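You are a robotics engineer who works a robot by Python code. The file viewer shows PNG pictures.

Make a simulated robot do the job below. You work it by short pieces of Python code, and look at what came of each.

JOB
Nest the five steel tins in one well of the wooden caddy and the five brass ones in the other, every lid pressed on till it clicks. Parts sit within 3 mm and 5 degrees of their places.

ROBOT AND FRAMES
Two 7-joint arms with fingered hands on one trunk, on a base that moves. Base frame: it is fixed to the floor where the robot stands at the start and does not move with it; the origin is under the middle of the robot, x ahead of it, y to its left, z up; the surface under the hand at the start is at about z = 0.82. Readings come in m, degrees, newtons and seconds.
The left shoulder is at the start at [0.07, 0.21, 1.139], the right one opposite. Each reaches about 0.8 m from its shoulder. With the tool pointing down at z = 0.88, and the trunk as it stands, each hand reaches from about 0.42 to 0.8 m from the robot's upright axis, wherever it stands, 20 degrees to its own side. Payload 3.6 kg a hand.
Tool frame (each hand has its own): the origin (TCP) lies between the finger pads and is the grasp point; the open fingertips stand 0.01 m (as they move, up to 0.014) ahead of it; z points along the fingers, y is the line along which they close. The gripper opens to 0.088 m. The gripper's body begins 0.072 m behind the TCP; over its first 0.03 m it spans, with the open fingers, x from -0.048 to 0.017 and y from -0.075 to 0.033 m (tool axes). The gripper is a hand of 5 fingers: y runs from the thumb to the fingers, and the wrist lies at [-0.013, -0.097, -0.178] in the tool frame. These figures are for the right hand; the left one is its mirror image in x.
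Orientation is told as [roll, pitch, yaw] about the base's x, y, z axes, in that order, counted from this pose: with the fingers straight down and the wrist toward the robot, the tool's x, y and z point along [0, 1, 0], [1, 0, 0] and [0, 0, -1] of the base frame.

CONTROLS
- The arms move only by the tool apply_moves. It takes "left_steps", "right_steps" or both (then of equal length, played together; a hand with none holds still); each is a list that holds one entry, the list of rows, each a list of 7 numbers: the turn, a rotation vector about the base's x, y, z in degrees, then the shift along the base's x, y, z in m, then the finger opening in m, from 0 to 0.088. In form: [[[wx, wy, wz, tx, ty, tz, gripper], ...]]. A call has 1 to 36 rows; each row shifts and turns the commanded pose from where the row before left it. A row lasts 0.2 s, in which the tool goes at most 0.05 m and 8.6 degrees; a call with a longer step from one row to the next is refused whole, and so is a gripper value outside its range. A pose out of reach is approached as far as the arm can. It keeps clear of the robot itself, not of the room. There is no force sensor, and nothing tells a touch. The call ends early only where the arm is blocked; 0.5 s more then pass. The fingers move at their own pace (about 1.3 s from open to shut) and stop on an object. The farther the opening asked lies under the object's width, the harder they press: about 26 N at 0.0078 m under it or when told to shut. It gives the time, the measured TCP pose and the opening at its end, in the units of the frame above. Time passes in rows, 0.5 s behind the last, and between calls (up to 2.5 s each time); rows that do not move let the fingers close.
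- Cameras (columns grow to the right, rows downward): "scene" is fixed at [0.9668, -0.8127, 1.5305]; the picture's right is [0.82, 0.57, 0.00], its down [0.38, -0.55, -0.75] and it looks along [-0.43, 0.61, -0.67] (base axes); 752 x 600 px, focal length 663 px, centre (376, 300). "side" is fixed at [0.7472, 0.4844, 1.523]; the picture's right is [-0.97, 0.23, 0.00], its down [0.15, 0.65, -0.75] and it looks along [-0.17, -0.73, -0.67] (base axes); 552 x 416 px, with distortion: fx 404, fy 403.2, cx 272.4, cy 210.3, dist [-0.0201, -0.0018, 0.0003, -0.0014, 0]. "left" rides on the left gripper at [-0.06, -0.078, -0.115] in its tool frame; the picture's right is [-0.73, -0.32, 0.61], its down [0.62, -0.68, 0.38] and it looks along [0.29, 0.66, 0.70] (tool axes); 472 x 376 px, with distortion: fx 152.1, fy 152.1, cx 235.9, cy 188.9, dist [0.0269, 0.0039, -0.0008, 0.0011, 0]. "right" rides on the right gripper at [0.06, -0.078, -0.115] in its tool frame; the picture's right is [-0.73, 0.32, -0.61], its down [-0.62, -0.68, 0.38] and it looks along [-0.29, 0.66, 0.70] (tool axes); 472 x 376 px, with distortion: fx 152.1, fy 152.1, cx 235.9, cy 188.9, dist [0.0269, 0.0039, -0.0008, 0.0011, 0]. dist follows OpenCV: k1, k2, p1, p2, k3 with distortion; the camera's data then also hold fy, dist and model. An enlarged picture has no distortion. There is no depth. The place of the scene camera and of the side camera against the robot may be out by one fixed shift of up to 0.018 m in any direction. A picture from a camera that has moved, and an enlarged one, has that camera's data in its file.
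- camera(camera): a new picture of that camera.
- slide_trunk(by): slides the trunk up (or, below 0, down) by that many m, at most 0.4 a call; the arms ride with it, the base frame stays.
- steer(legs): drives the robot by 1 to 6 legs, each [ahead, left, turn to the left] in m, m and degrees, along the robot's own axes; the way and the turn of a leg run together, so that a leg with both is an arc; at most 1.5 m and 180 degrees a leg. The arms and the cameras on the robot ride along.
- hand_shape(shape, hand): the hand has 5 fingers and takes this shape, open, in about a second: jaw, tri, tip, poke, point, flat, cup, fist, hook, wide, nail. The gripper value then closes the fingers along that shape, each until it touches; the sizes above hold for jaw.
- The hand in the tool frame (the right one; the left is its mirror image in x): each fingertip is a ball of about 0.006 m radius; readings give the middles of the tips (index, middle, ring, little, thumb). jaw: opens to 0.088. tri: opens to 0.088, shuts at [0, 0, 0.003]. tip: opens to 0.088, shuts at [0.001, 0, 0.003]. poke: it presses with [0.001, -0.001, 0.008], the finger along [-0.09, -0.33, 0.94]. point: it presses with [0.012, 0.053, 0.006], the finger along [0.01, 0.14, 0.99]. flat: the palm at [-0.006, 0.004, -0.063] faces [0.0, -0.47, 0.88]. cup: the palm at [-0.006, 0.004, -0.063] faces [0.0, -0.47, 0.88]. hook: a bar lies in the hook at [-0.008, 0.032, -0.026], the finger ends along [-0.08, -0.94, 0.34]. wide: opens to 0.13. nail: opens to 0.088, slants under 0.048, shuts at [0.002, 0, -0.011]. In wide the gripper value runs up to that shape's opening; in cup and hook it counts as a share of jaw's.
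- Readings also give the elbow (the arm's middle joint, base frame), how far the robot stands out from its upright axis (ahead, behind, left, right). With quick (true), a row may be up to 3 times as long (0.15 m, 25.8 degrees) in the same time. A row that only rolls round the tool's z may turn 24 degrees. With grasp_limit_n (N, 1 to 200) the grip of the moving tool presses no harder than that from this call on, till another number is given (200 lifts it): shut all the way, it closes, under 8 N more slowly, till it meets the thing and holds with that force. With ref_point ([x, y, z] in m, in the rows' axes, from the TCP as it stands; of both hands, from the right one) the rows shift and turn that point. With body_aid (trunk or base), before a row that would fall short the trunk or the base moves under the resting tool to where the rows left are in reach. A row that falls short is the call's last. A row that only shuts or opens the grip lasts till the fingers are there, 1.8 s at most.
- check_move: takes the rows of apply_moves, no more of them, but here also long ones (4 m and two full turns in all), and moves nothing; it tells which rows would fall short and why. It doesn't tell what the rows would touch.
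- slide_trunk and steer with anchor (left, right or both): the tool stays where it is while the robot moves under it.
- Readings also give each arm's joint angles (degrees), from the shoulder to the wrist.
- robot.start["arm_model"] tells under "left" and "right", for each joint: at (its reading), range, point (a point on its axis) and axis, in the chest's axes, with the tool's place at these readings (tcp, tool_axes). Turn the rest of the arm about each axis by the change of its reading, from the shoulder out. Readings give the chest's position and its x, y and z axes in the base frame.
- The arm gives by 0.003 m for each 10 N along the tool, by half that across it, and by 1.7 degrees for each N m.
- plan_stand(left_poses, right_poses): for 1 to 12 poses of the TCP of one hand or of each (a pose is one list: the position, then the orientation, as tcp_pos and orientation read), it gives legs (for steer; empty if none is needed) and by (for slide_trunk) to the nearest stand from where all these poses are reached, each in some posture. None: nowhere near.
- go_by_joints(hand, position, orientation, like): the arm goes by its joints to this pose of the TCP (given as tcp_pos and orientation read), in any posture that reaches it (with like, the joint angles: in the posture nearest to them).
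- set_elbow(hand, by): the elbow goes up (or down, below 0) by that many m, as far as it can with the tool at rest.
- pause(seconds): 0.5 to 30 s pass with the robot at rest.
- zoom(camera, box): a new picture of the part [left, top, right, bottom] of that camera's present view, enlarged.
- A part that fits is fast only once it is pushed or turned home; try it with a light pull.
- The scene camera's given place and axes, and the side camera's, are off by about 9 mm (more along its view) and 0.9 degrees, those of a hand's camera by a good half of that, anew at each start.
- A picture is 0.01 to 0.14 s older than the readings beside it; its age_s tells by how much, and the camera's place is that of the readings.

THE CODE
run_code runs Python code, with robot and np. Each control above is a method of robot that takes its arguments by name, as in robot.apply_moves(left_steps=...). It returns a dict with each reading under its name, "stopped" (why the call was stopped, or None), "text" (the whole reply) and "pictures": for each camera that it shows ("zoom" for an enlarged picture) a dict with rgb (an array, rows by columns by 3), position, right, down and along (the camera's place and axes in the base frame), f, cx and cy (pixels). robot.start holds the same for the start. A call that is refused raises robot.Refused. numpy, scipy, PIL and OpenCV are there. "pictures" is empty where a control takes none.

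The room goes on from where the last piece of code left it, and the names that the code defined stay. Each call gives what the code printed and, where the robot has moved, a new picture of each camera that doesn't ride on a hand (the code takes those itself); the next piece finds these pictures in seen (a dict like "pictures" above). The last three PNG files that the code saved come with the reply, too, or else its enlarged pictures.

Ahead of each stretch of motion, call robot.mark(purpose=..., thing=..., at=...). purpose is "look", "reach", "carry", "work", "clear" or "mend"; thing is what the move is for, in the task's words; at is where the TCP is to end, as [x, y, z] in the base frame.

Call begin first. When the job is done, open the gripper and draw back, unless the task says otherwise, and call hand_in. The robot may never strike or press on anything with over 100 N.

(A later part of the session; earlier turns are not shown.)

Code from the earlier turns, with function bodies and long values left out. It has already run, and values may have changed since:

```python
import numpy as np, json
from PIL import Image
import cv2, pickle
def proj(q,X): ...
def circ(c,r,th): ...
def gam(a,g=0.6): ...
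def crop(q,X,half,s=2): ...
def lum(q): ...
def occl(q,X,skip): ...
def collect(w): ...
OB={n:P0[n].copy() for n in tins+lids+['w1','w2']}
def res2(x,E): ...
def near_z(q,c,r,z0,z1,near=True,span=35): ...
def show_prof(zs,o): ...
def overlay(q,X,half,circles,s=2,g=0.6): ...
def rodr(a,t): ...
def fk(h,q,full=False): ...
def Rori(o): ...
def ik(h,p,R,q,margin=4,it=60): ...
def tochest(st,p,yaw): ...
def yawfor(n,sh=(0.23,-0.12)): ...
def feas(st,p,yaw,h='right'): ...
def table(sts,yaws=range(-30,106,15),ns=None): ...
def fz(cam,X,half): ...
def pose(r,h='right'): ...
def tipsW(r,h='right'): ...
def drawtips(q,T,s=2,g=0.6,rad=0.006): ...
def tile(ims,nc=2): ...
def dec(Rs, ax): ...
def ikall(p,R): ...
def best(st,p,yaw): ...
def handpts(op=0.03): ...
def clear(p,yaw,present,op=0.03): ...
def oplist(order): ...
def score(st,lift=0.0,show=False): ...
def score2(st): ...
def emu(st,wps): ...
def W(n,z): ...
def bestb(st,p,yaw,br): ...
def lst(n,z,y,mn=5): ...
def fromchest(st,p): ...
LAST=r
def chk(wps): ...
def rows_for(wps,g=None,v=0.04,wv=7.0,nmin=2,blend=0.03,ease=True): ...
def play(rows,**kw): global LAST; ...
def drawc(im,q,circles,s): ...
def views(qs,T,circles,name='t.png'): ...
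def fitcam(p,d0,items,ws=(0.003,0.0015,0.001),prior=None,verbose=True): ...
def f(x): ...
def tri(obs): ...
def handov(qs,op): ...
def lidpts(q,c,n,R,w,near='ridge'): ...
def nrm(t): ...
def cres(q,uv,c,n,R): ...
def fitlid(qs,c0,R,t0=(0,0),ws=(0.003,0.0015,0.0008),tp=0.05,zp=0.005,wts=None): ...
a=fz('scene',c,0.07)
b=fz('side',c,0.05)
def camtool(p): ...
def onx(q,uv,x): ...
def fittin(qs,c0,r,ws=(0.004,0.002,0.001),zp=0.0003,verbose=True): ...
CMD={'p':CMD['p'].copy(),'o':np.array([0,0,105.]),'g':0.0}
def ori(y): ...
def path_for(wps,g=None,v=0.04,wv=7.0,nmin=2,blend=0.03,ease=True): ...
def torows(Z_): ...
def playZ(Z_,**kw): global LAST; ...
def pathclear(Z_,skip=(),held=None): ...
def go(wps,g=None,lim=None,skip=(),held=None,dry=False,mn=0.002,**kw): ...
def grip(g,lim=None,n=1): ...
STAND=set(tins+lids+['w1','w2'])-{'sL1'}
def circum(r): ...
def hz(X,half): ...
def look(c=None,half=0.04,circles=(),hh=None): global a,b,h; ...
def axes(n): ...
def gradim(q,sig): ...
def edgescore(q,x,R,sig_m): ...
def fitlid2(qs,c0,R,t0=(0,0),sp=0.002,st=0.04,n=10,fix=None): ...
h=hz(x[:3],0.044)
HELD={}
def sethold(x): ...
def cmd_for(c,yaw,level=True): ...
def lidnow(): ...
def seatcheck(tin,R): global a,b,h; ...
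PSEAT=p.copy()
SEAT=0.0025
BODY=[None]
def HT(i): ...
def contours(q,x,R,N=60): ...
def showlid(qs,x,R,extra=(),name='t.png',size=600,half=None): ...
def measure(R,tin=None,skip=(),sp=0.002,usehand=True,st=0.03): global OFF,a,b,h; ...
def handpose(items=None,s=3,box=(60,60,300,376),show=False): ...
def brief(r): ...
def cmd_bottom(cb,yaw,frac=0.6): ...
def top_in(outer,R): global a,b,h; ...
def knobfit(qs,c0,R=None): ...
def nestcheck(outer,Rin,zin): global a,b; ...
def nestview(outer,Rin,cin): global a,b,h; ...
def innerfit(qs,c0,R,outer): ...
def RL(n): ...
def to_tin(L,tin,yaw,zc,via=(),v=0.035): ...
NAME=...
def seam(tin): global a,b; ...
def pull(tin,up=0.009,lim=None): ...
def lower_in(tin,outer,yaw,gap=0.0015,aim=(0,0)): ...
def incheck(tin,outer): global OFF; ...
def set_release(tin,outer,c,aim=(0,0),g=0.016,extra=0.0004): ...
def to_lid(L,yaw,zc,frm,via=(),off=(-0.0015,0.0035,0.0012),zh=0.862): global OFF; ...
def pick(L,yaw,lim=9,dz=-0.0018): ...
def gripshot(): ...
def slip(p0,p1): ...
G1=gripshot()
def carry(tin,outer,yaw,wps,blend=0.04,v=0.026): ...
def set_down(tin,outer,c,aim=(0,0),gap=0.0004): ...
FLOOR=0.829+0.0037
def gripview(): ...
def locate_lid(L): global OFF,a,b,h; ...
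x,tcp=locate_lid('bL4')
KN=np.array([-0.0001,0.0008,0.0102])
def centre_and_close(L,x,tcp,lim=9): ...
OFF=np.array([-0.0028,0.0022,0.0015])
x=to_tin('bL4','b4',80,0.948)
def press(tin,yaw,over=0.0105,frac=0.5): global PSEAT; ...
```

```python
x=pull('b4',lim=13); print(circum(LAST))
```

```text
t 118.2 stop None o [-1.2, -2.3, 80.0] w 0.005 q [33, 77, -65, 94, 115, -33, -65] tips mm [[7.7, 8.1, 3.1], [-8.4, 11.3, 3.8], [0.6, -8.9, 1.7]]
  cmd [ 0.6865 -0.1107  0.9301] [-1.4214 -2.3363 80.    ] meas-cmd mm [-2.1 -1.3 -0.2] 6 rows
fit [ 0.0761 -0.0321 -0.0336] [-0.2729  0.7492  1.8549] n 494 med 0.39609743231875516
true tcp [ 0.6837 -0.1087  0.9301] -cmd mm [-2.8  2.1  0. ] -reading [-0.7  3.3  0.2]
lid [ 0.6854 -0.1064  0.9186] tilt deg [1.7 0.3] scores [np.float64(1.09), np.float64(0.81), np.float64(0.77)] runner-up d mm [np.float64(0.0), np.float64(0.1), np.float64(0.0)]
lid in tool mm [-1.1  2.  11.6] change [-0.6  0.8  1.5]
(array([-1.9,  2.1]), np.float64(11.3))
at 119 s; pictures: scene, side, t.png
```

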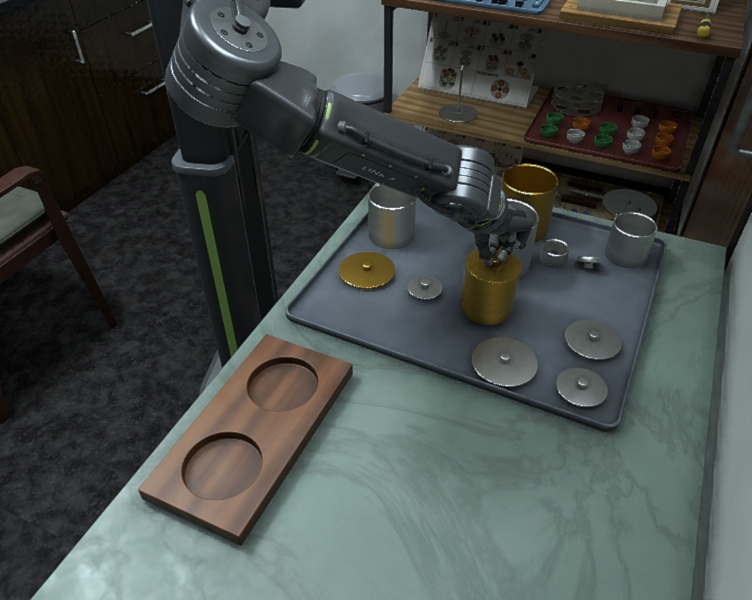

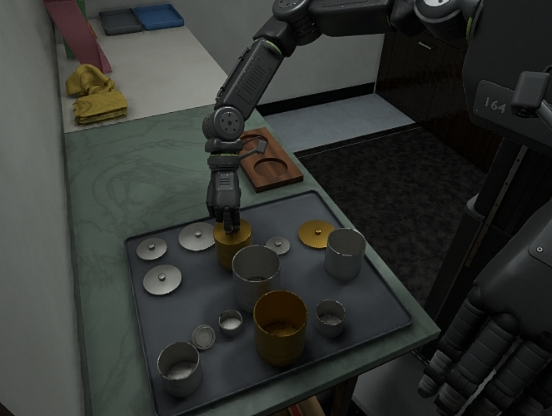

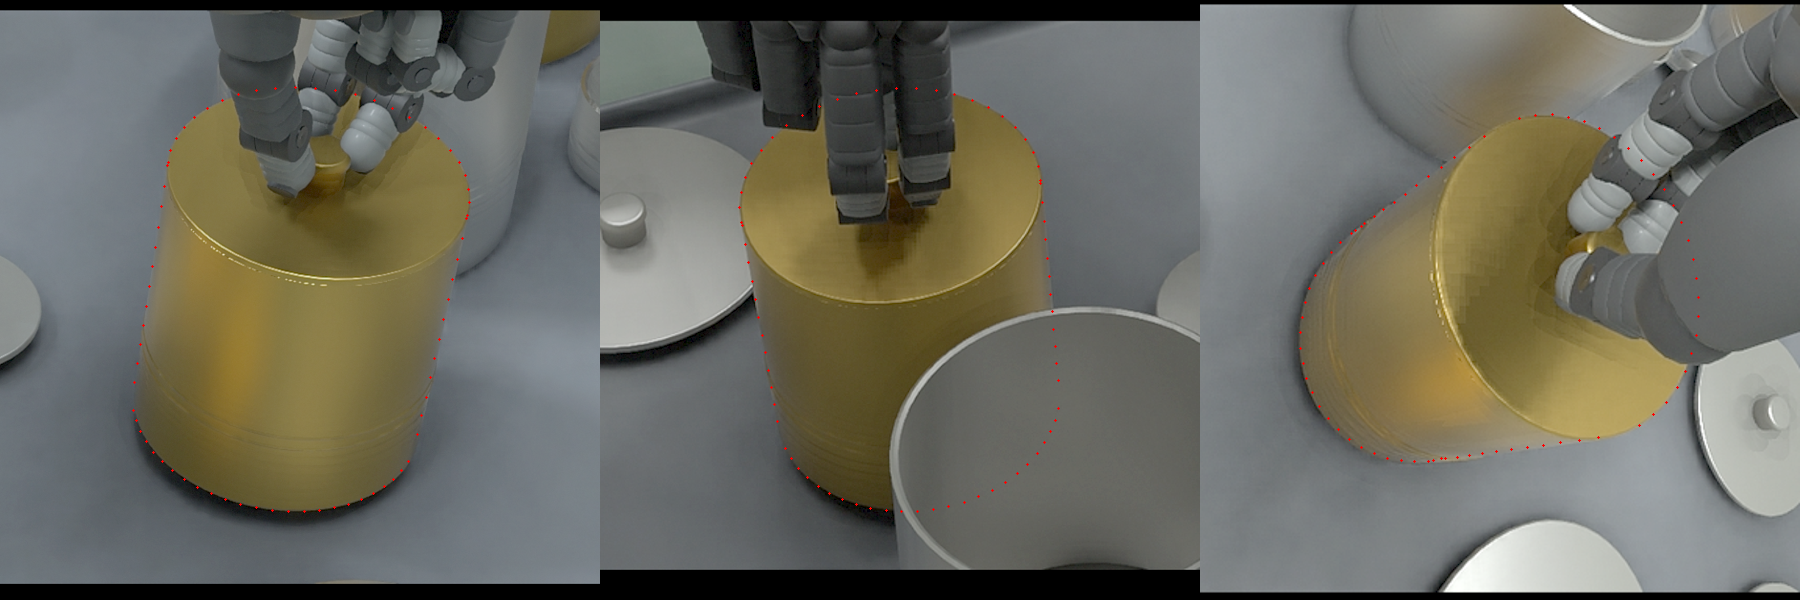

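```python
robot.mark(purpose='work',thing='seat the pinch deeper on the fourth brass knob',at=[float(v) for v in PSEAT])
o=np.array([-0.5,-3.5,80.])
playZ(path_for([(PSEAT+[-0.0006,0,0.0005],o)],v=0.004))
Z1=path_for([(PSEAT+[-0.0006,0,-0.006],o)],v=0.003); playZ(np.vstack([Z1[:1],Z1,Z1[-1:]]),grasp_limit_n=3)
grip(0.0,lim=13,n=3); print(circum(LAST)); gripview()
x=pull('b4'); print(circum(LAST))
```

```text
t 121.0 stop None o [-0.5, -3.3, 80.1] w 0.0069 q [32, 76, -64, 93, 118, -33, -68] tips mm [[7.7, 8.1, 3.1], [-8.1, 11.6, 3.6], [0.6, -8.9, 1.7]]
  cmd [ 0.6859 -0.1107  0.9216] [-0.5 -3.5 80. ] meas-cmd mm [-2.1  0.6 -0.2] 5 rows
t 122.5 stop None o [-0.8, -3.3, 79.9] w 0.0082 q [32, 75, -64, 92, 118, -34, -69] tips mm [[7.8, 9.2, 3.4], [-6.9, 10.8, 3.4], [1.0, -10.2, 2.1]]
  cmd [ 0.6859 -0.1107  0.9151] [-0.5 -3.5 80. ] meas-cmd mm [-1.5  0.9  5.9] 7 rows
t 123.3 stop None o [-0.8, -3.2, 80.0] w 0.0082 q [32, 75, -64, 92, 118, -34, -69] tips mm [[7.4, 7.5, 3.3], [-7.6, 10.0, 3.2], [0.7, -8.9, 2.6]]
  cmd [ 0.6859 -0.1107  0.9151] [-0.5 -3.5 80. ] meas-cmd mm [-1.6  0.8  5.6] 3 rows
(array([-1.3,  1.5]), np.float64(10.6))
t 125.0 stop None o [-0.4, -3.3, 80.1] w 0.0058 q [32, 76, -64, 94, 118, -34, -67] tips mm [[7.4, 7.5, 3.3], [-7.8, 11.2, 4.1], [-0.9, -8.9, 1.8]]
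  cmd [ 0.6865 -0.1107  0.9301] [-0.5 -3.5 80. ] meas-cmd mm [-1.7  0.   0.3] 6 rows
fit [ 0.0896 -0.2457 -0.05  ] [-0.5378 -0.9163 -0.7689] n 493 med 0.38507481548032807
true tcp [ 0.6831 -0.1086  0.9309] -cmd mm [-3.4  2.1  0.9] -reading [-1.7  2.1  0.5]
lid [ 0.6855 -0.1059  0.9195] tilt deg [2.7 0.3] scores [np.float64(1.11), np.float64(0.81), np.float64(0.78)] runner-up d mm [np.float64(0.0), np.float64(0.0), np.float64(0.0)]
lid in tool mm [-1.8  2.4 11.6] change [-0.7  0.4  1.5]
(array([-2.,  2.]), np.float64(10.9))
at 125 s; pictures: scene, side, t2.png, t.png
```

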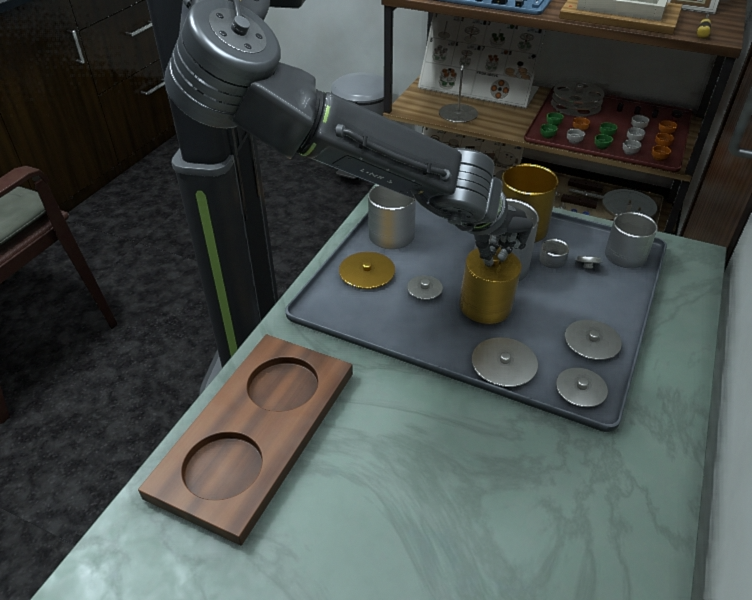

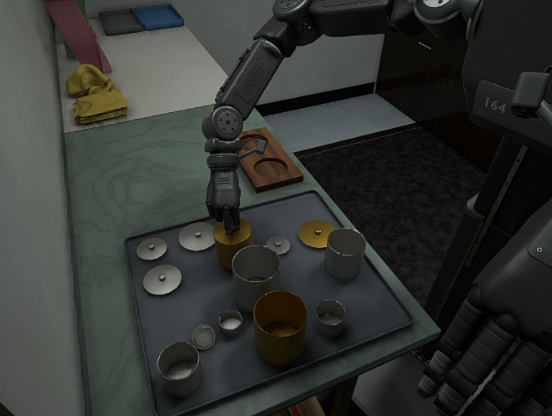

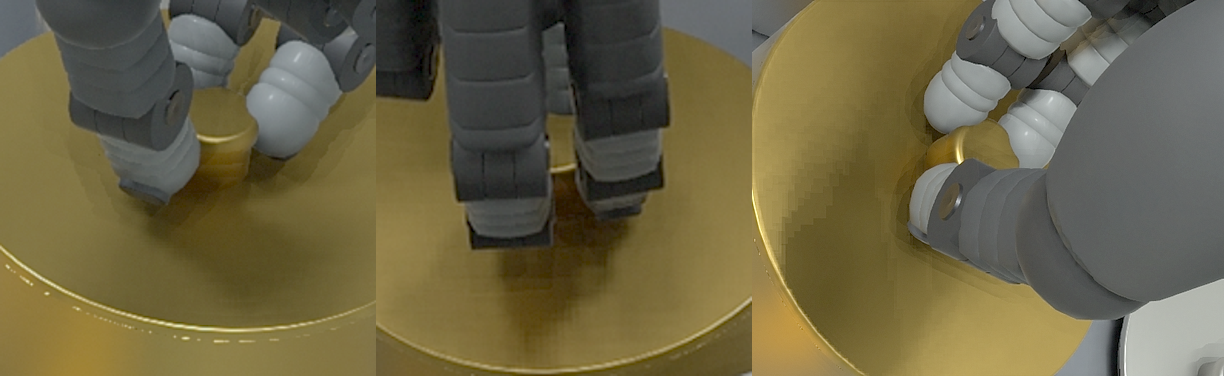

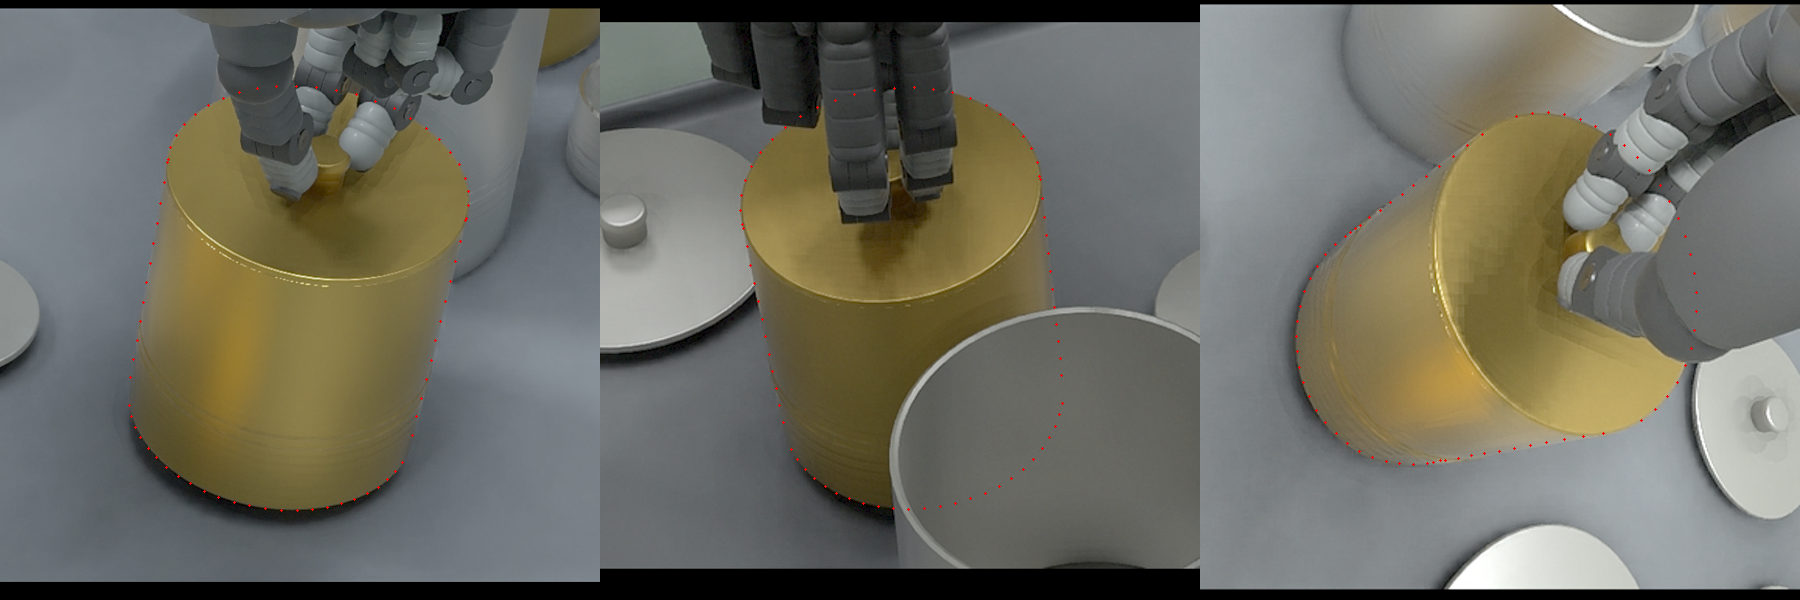

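```python
G2=gripshot()
c=lidnow()[:3]; n=nrm(lidnow()[3:]); q=fz('scene',c,0.015); ppm=q['f']/np.linalg.norm(c-q['C']); hf=int(0.024*ppm); u,v=proj(q,c+[0,0,0.008]).astype(int); s=752/(2*hf)
im=gam(np.array(Image.fromarray(q['rgb']).crop((u-hf,v-hf,u+hf,v+hf)).resize((752,752),Image.BICUBIC)),0.55)
for cc,r in [(c,0.0065),(c+n*0.0104,0.007)]:
    for pp in (proj(q,circ(cc,r,np.linspace(0,2*np.pi,36)))-[u-hf,v-hf])*s: cv2.circle(im,(int(pp[0]),int(pp[1])),1,(0,255,0),-1)
for X in CMD['p']+OFF+np.array(LAST['right_fingertips'])[[0,1,4]]@Rori(CMD['o']).T:
    pp=(proj(q,X)-[u-hf,v-hf])*s; cv2.circle(im,(int(pp[0]),int(pp[1])),int(0.006*ppm*s),(255,0,0),1)
Image.fromarray(np.hstack([im,np.vstack([gam(G1['rgb'])[:376],gam(G2['rgb'])[:376]])])).save('t2.png')
```

```text
at 125 s; pictures: t2.png
```

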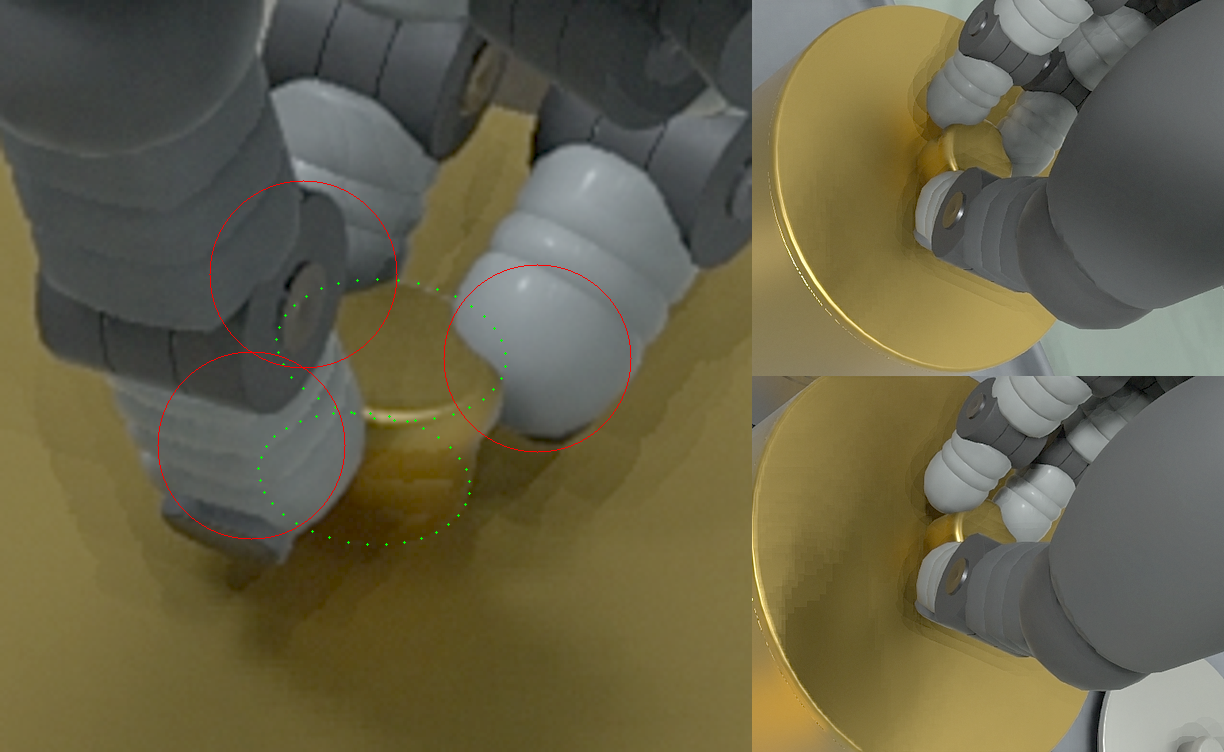

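```python
robot.mark(purpose='mend',thing='grip the fourth brass knob lower',at=[float(v) for v in PSEAT])
dz=lidnow()[2]-(OB['b4'][2]+SEAT)
Z_=path_for([(CMD['p']+[-0.003,0,-dz-0.0003],CMD['o'])],v=0.003); Zr=np.array([Z_[-1]]*2); Zr[1,6]=0.018
playZ(np.vstack([Z_,Zr]))
def locate_closed(tin):
    global OFF,a,b,h
    i=int(tin[1]); R=RL(tin); BODY[0]=HT(i); c=OB[tin]+[0,0,SEAT]; cc=c-[0,0,HT(i)/2]
    tcp,Rt,qh=handpose(STAND-{tin}); OFF=tcp-CMD['p']
    a=fz('scene',cc,R*1.4+HT(i)*0.5); b=fz('side',cc,R*1.4+HT(i)*0.5); h=hz(cc,R*1.2+0.025+HT(i)*0.4)
    x=fitlid2([a,b,h],c,R,sp=0.003,st=0.004,n=5); print('moved',np.round((x[:3]-c)*1000,1),'in tool',np.round((x[:3]-tcp)@Rt*1000,1)); OB[tin][:2]=x[:2]
    return x,tcp
x,tcp=locate_closed('b4'); gripview()
```

```text
t 128.1 stop None o [-0.5, -3.4, 80.1] w 0.0181 q [31, 76, -64, 94, 118, -33, -68] tips mm [[6.7, 14.6, 2.4], [-8.0, 15.5, 3.7], [-0.1, -15.5, 2.5]]
  cmd [ 0.6835 -0.1107  0.9231] [-0.5 -3.5 80. ] meas-cmd mm [-1.5 -1.7 -1.1] 7 rows
fit [ 0.1222 -0.0976 -0.0886] [-1.1899 -0.0037  0.1247] n 484 med 0.3914812719794982
true tcp [ 0.6795 -0.109   0.9231] -cmd mm [-3.9  1.7  0.1] -reading [-2.5  3.4  1.1]
lid [ 0.6811 -0.1067  0.9118] tilt deg [0.3 0.1] scores [np.float64(0.96), np.float64(0.73), np.float64(0.72)] runner-up d mm [np.float64(0.0), np.float64(0.1), np.float64(0.0)]
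moved [-2.4  0.7 -1. ] in tool [-1.   1.8 11.4]
at 128 s; pictures: scene, side, t2.png
```

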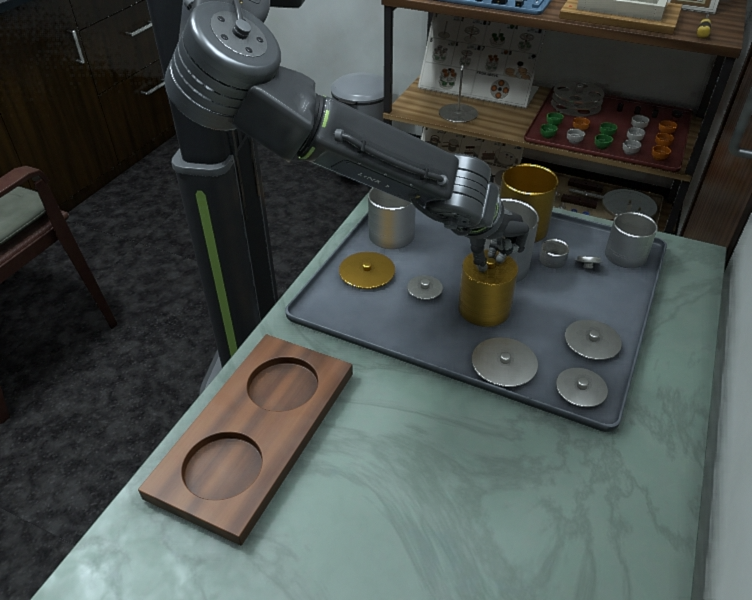

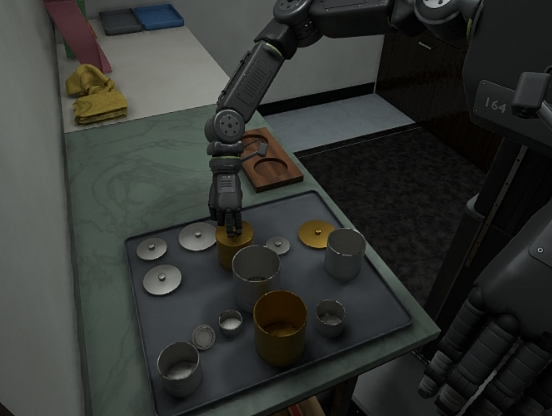

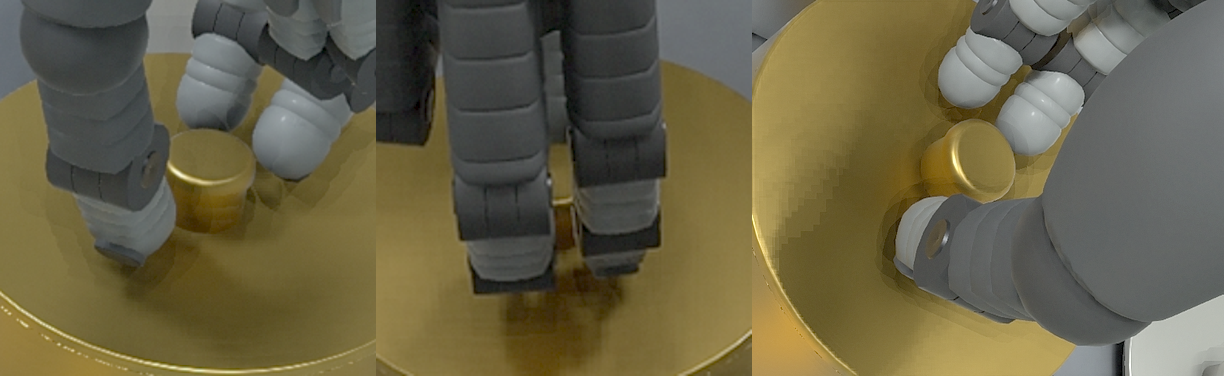

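```python
R=Rori(CMD['o'])
playZ(path_for([(CMD['p']+R@np.array([-0.001,0.0008,0.0014]),CMD['o'])],v=0.003,g=0.015))
x,tcp=locate_closed('b4')
grip(0.0,lim=12); print(circum(LAST)); gripview()
PSEAT=CMD['p'].copy(); HELD['c']=KN.copy()
x=pull('b4',up=0.008); print(circum(LAST))
```

```text
t 129.2 stop None o [-0.5, -3.4, 80.0] w 0.0138 q [31, 76, -64, 93, 118, -33, -68] tips mm [[7.2, 13.1, 3.0], [-7.3, 13.3, 3.4], [1.7, -12.1, 2.2]]
  cmd [ 0.6846 -0.11    0.9217] [-0.5 -3.5 80. ] meas-cmd mm [-3.1 -0.3 -0.3] 2 rows
fit [ 0.066  -0.0686 -0.0199] [-0.2883 -0.0971 -0.6375] n 489 med 0.3965408688302671
true tcp [ 0.6804 -0.1088  0.9221] -cmd mm [-4.2  1.2  0.4] -reading [-1.1  1.5  0.7]
lid [ 0.6812 -0.1063  0.9121] tilt deg [0.1 0.2] scores [np.float64(0.96), np.float64(0.72), np.float64(0.8)] runner-up d mm [np.float64(0.0), np.float64(0.0), np.float64(0.0)]
moved [ 0.1  0.4 -0.7] in tool [-0.3  2.  10.2]
t 130.6 stop None o [-0.6, -3.3, 79.9] w 0.0075 q [31, 76, -64, 93, 118, -33, -68] tips mm [[7.2, 7.8, 2.8], [-6.5, 9.6, 3.9], [1.5, -10.9, 2.1]]
  cmd [ 0.6846 -0.11    0.9217] [-0.5 -3.5 80. ] meas-cmd mm [-3.3  0.2 -0.2] 1 rows
(array([-0.8,  0. ]), np.float64(11.2))
t 132.1 stop None o [-0.6, -3.3, 80.0] w 0.0075 q [31, 77, -63, 94, 117, -33, -67] tips mm [[7.8, 7.2, 2.9], [-6.6, 9.1, 2.9], [1.5, -10.9, 2.1]]
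  cmd [ 0.6846 -0.11    0.9297] [-0.5 -3.5 80. ] meas-cmd mm [-2.7 -1.3 -1.4] 4 rows
fit [-0.0524 -0.0647 -0.1213] [ 0.5694 -0.0691  0.7354] n 491 med 0.3798097811916112
true tcp [ 0.6811 -0.108   0.9301] -cmd mm [-3.5  2.   0.4] -reading [-0.8  3.3  1.8]
lid [ 0.6819 -0.1071  0.9196] tilt deg [ 0. -0.] scores [np.float64(1.13), np.float64(0.83), np.float64(0.83)] runner-up d mm [np.float64(0.2), np.float64(0.0), np.float64(0.0)]
lid in tool mm [-0.5  0.4 10.6] change [-0.4 -0.4  0.5]
(array([-0.5, -0.1]), np.float64(11.0))
at 132 s; pictures: scene, side, t2.png, t.png
```

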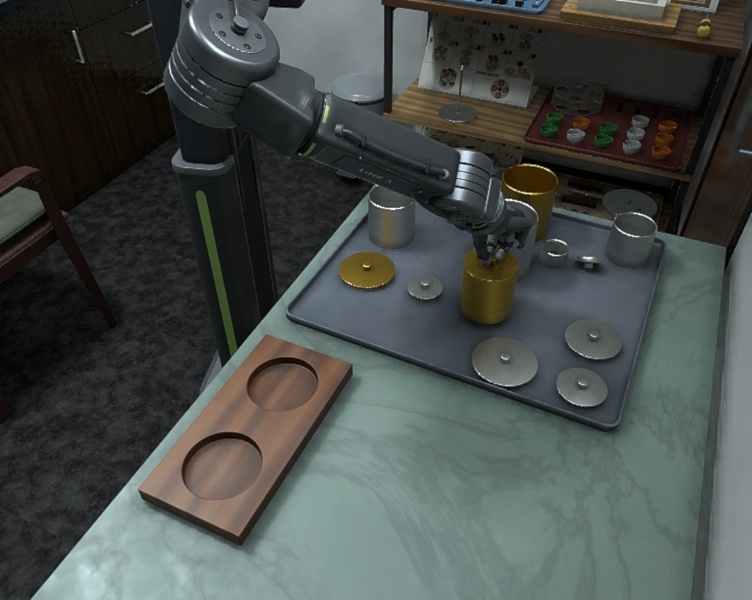

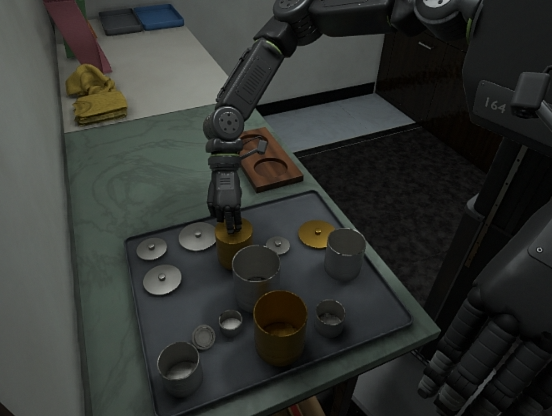

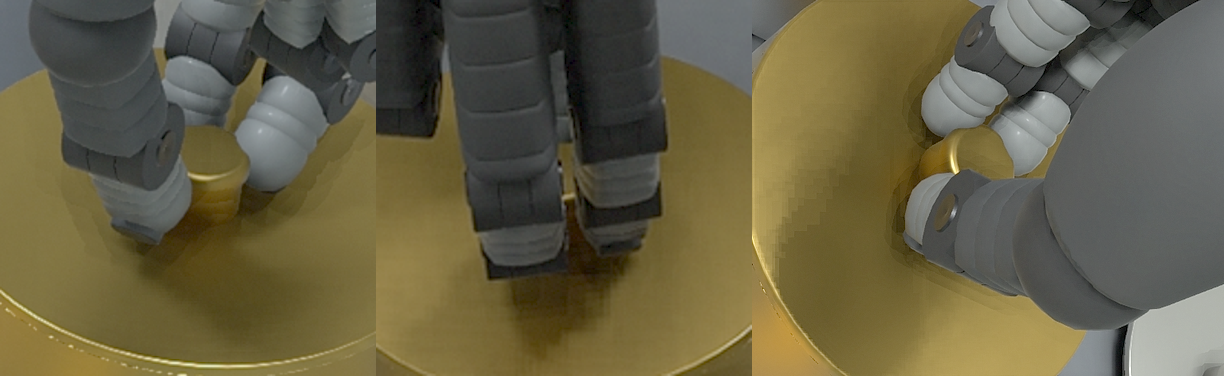

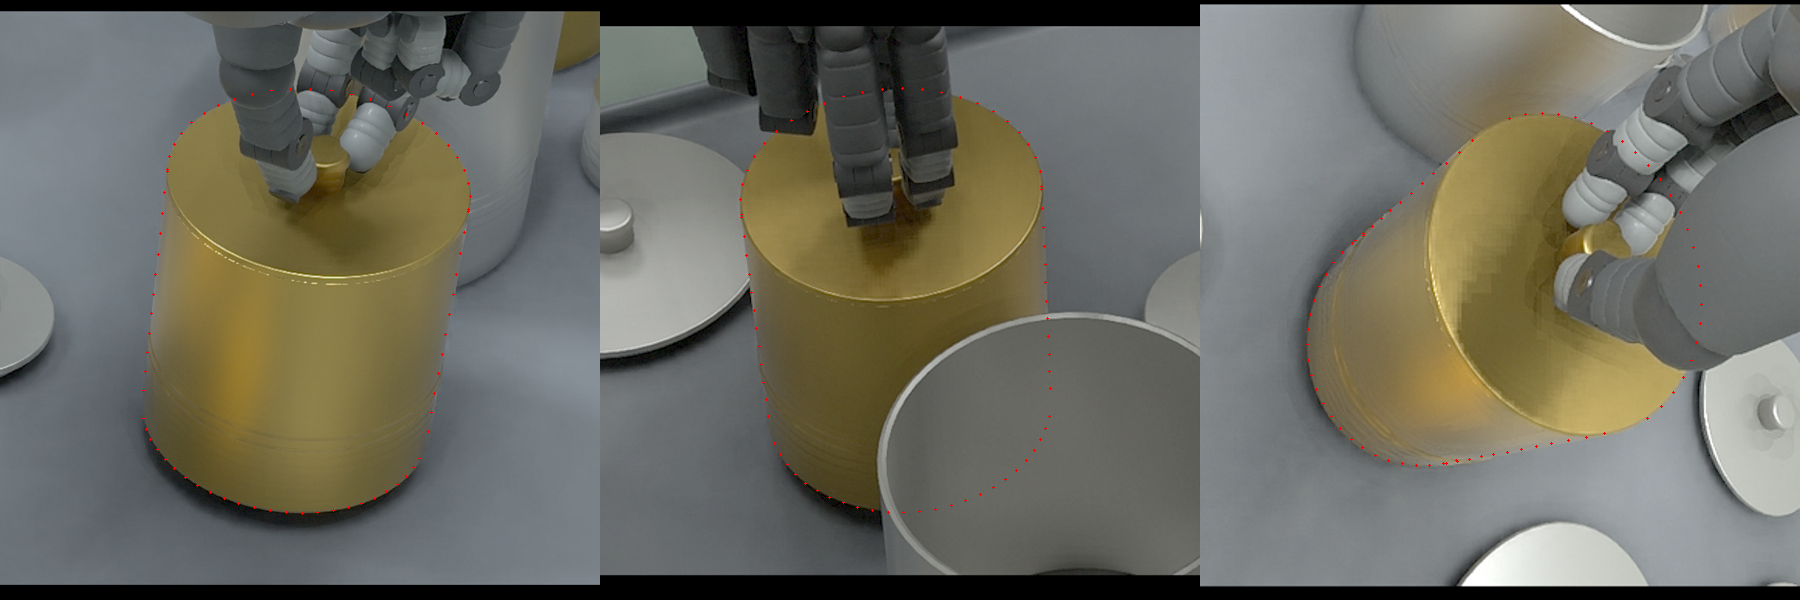

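```python
PIT=-3.4
x=carry('b4','b5',80,lambda s,p,o:[(np.r_[s[:2],1.040],CMD['o']),(np.r_[p[:2],1.041],o)],blend=[0.025,0.006],v=0.024)
```

```text
clear (np.float64(0.0369), 's5', array([ 0.6846, -0.11  ,  0.9297])) (np.float64(0.0051), 'b5', array([0.6416, 0.1123, 1.0295]))
t 136.4 stop None o [-0.6, -3.3, 80.0] w 0.0074 q [52, 55, -66, 112, 69, -50, -3] tips mm [[6.0, 7.3, 3.7], [-6.6, 9.1, 2.9], [1.5, -10.9, 2.1]]
  cmd [0.6416 0.1123 1.0295] [-0.5086 -3.479  80.    ] meas-cmd mm [-1.9 -2.2  0.5] 17 rows
(array([-1.5, -0.5]), np.float64(10.8))
fit [-0.0774 -0.008  -0.0618] [-0.4976  1.7243  0.3269] n 234 med 0.4665275921972408
true tcp [0.6386 0.1133 1.0288] -cmd mm [-3.   1.  -0.7] -reading [-1.1  3.2 -1.2]
lid [0.6396 0.1142 1.018 ] tilt deg [-0.1  1.4] scores [np.float64(1.12), np.float64(0.79), np.float64(1.27)] runner-up d mm [np.float64(0.0), np.float64(0.0), np.float64(0.0)]
lid in tool mm [-0.7  0.4 10.8] change [-0.2  0.   0.2]
top - tin mm [ 0.7 -1.  89.3] bottom - tin [ 0.8 -3.1  5.7]
at 137 s; pictures: scene, side, t.png
```

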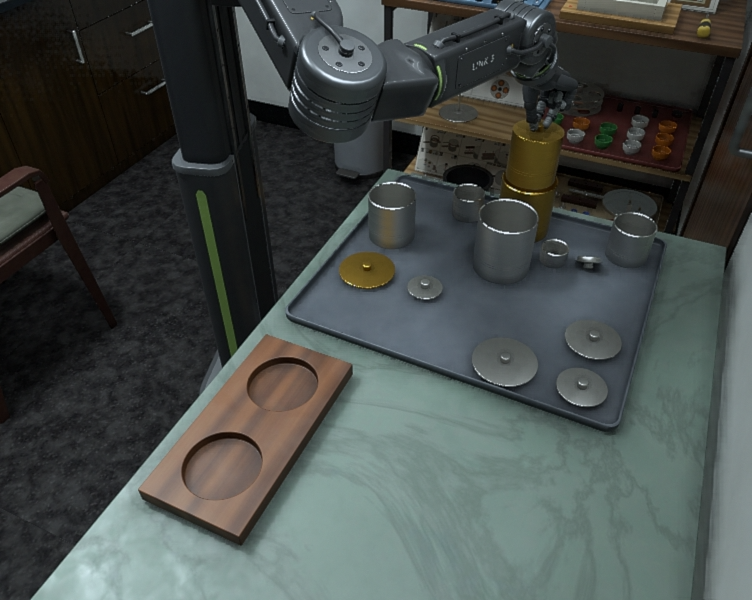

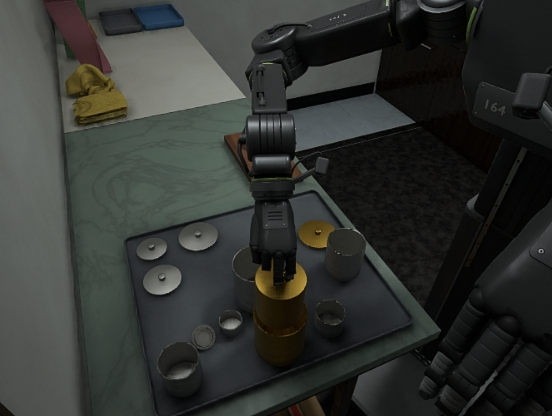

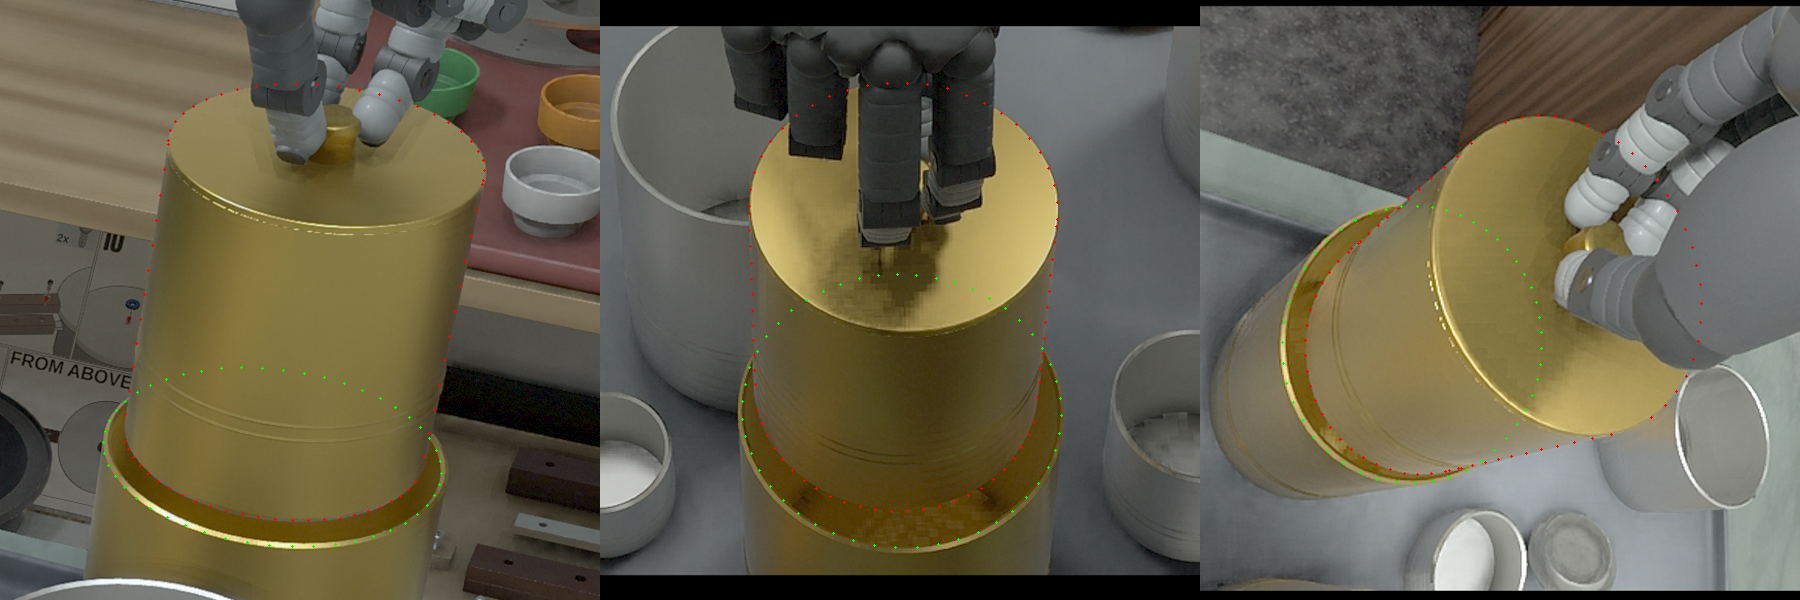

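```python
OFF=OFF+[0,0.0005,0.001]
c=lower_in('b4','b5',80,gap=0.002)
```

```text
tin [0.6393 0.116  0.9287] inl 67 / 110
outer [ 0.4  0.7 -0. ]
clear (np.float64(0.0399), 's5', array([0.6408, 0.1132, 0.9288])) 
t 140.0 stop None o [-0.1, -4.3, 80.0] w 0.0068 q [43, 50, -69, 101, 64, -38, -10] tips mm [[8.6, 6.3, 3.2], [-8.2, 10.5, 4.2], [-0.6, -9.6, 1.8]]
  cmd [0.6408 0.1132 0.9288] [-0.3003 -4.4544 80.    ] meas-cmd mm [-3.2  0.2  0.8] 12 rows
fit [-0.2298 -0.1287 -0.1393] [-0.4175 -0.4931 -0.4729] n 187 med 0.6341082888996071
true tcp [0.637  0.1153 0.9297] -cmd mm [-3.8  2.1  0.9] -reading [-0.6  1.9  0.1]
tin [0.6389 0.1151 0.9287] inl 77 / 128
outer moved [ 0.1 -0.1  0. ]
inner(model) - outer [-1.   1.3 -9.8]
inner - outer mm [ -1.1   0.9 -10.7] [np.float64(0.29), np.float64(0.39), np.float64(0.21)]
over floor mm 1.7
at 140 s; pictures: scene, side, t.png
```

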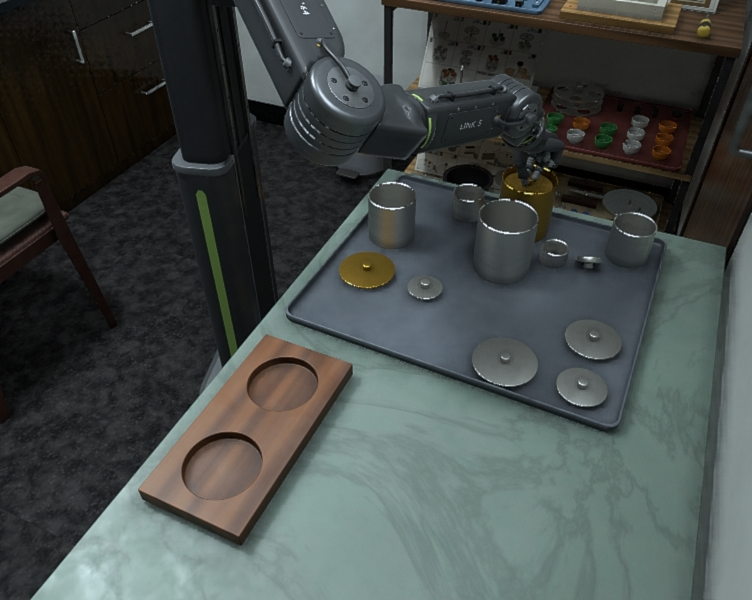

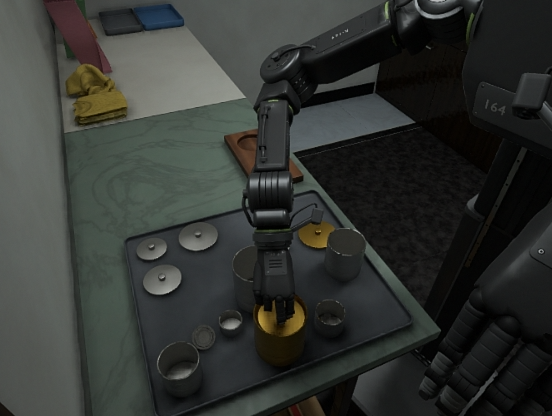

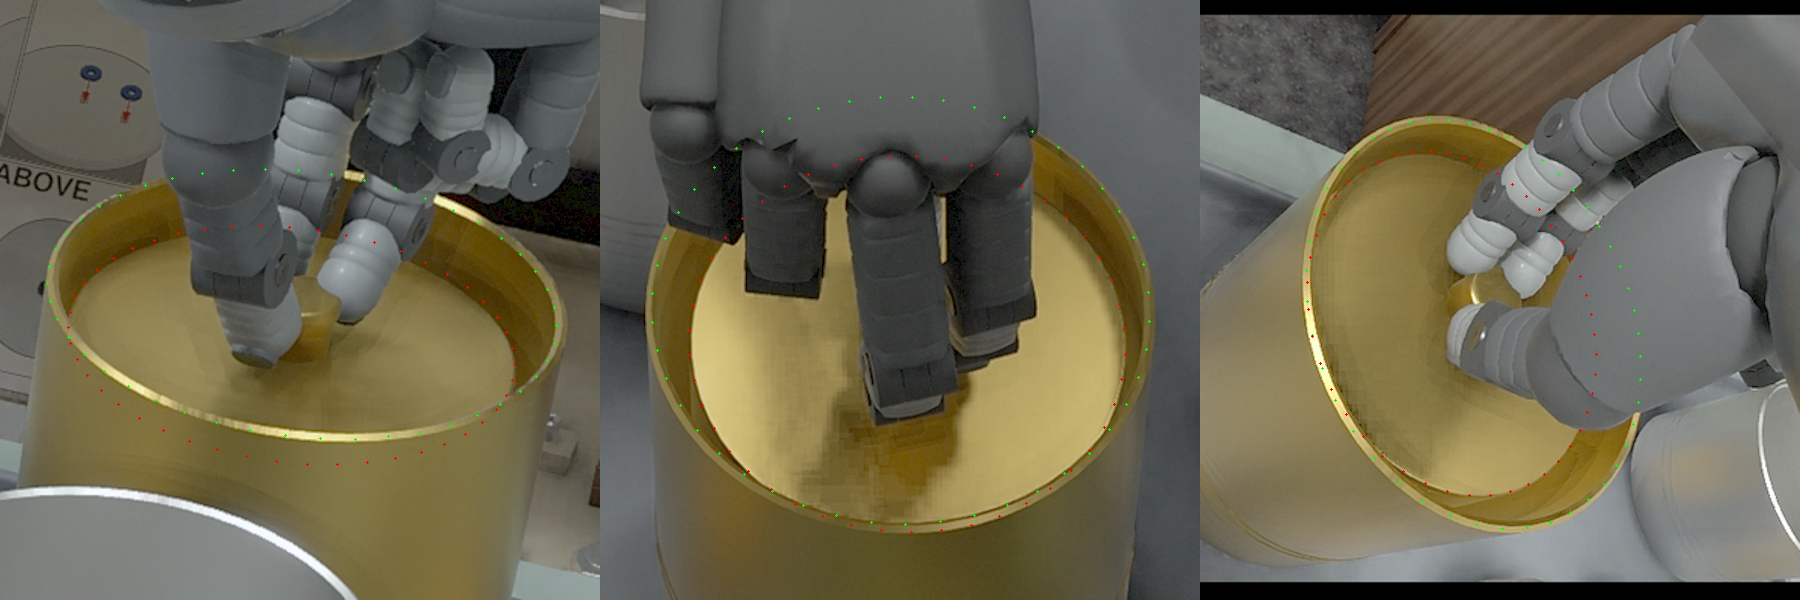

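```python
set_release('b4','b5',c,extra=0.0002)
c=incheck('b4','b5')
if np.linalg.norm((c-OB['b5'])[:2])<0.0014:
    to_lid('bL5',100,0.965,'b5',off=(-0.002,0.0035,0.0012))
    c=nestcheck('b5',0.0395,FLOOR+HT(4))
```

```text
last move mm [ 1.  -0.3 -1.9]
t 142.6 stop None o [-0.2, -4.3, 80.0] w 0.0142 q [42, 50, -69, 100, 64, -38, -10] tips mm [[6.0, 13.4, 3.2], [-7.9, 13.3, 3.5], [-0.1, -13.8, 3.0]]
  cmd [0.6419 0.1129 0.927 ] [-0.3003 -4.4544 80.    ] meas-cmd mm [-0.9  0.1 -0.6] 5 rows
fit [-0.238  -0.0972 -0.1764] [-0.4519  1.2727 -0.3617] n 179 med 0.6307380417844575
true tcp [0.6381 0.1144 0.9276] -cmd mm [-3.8  1.4  0.6] -reading [-2.9  1.4  1.2]
tin [0.639  0.115  0.9287] inl 77 / 128
outer moved [ 0.1 -0.1  0. ]
inner(model) - outer [  0.    0.4 -11.9]
inner - outer mm [ -0.3   1.2 -12.7] [np.float64(0.25), np.float64(0.33), np.float64(0.23)]
over floor mm -0.3
clear (np.float64(0.0199), 's4', array([ 0.4846, -0.1391,  0.8608])) 
t 145.5 stop None o [-0.1, -3.4, 100.0] w 0.022 q [23, 85, -86, 112, 136, -16, -109] tips mm [[6.4, 18.1, 3.0], [-6.9, 18.6, 3.2], [-0.2, -18.6, 3.3]]
  cmd [ 0.4846 -0.1391  0.8608] [  0.   -3.4 100. ] meas-cmd mm [-4.5 -1.5 -0.1] 12 rows
fit [-0.1511 -0.0751 -0.0914] [-2.6838  0.2542 -2.7264] n 153 med 0.5492430928177527
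true tcp [ 0.4804 -0.1385  0.8622] -cmd mm [-4.2  0.6  1.4] -reading [0.3 2.1 1.5]
tin [0.6393 0.1159 0.9287] inl 111 / 148
outer moved [ 0.3  0.9 -0. ]
inner - outer mm [ -0.4   0.4 -12.3] z 0.9164202145835378 score 3.77
at 146 s; pictures: scene, side, t.png
```

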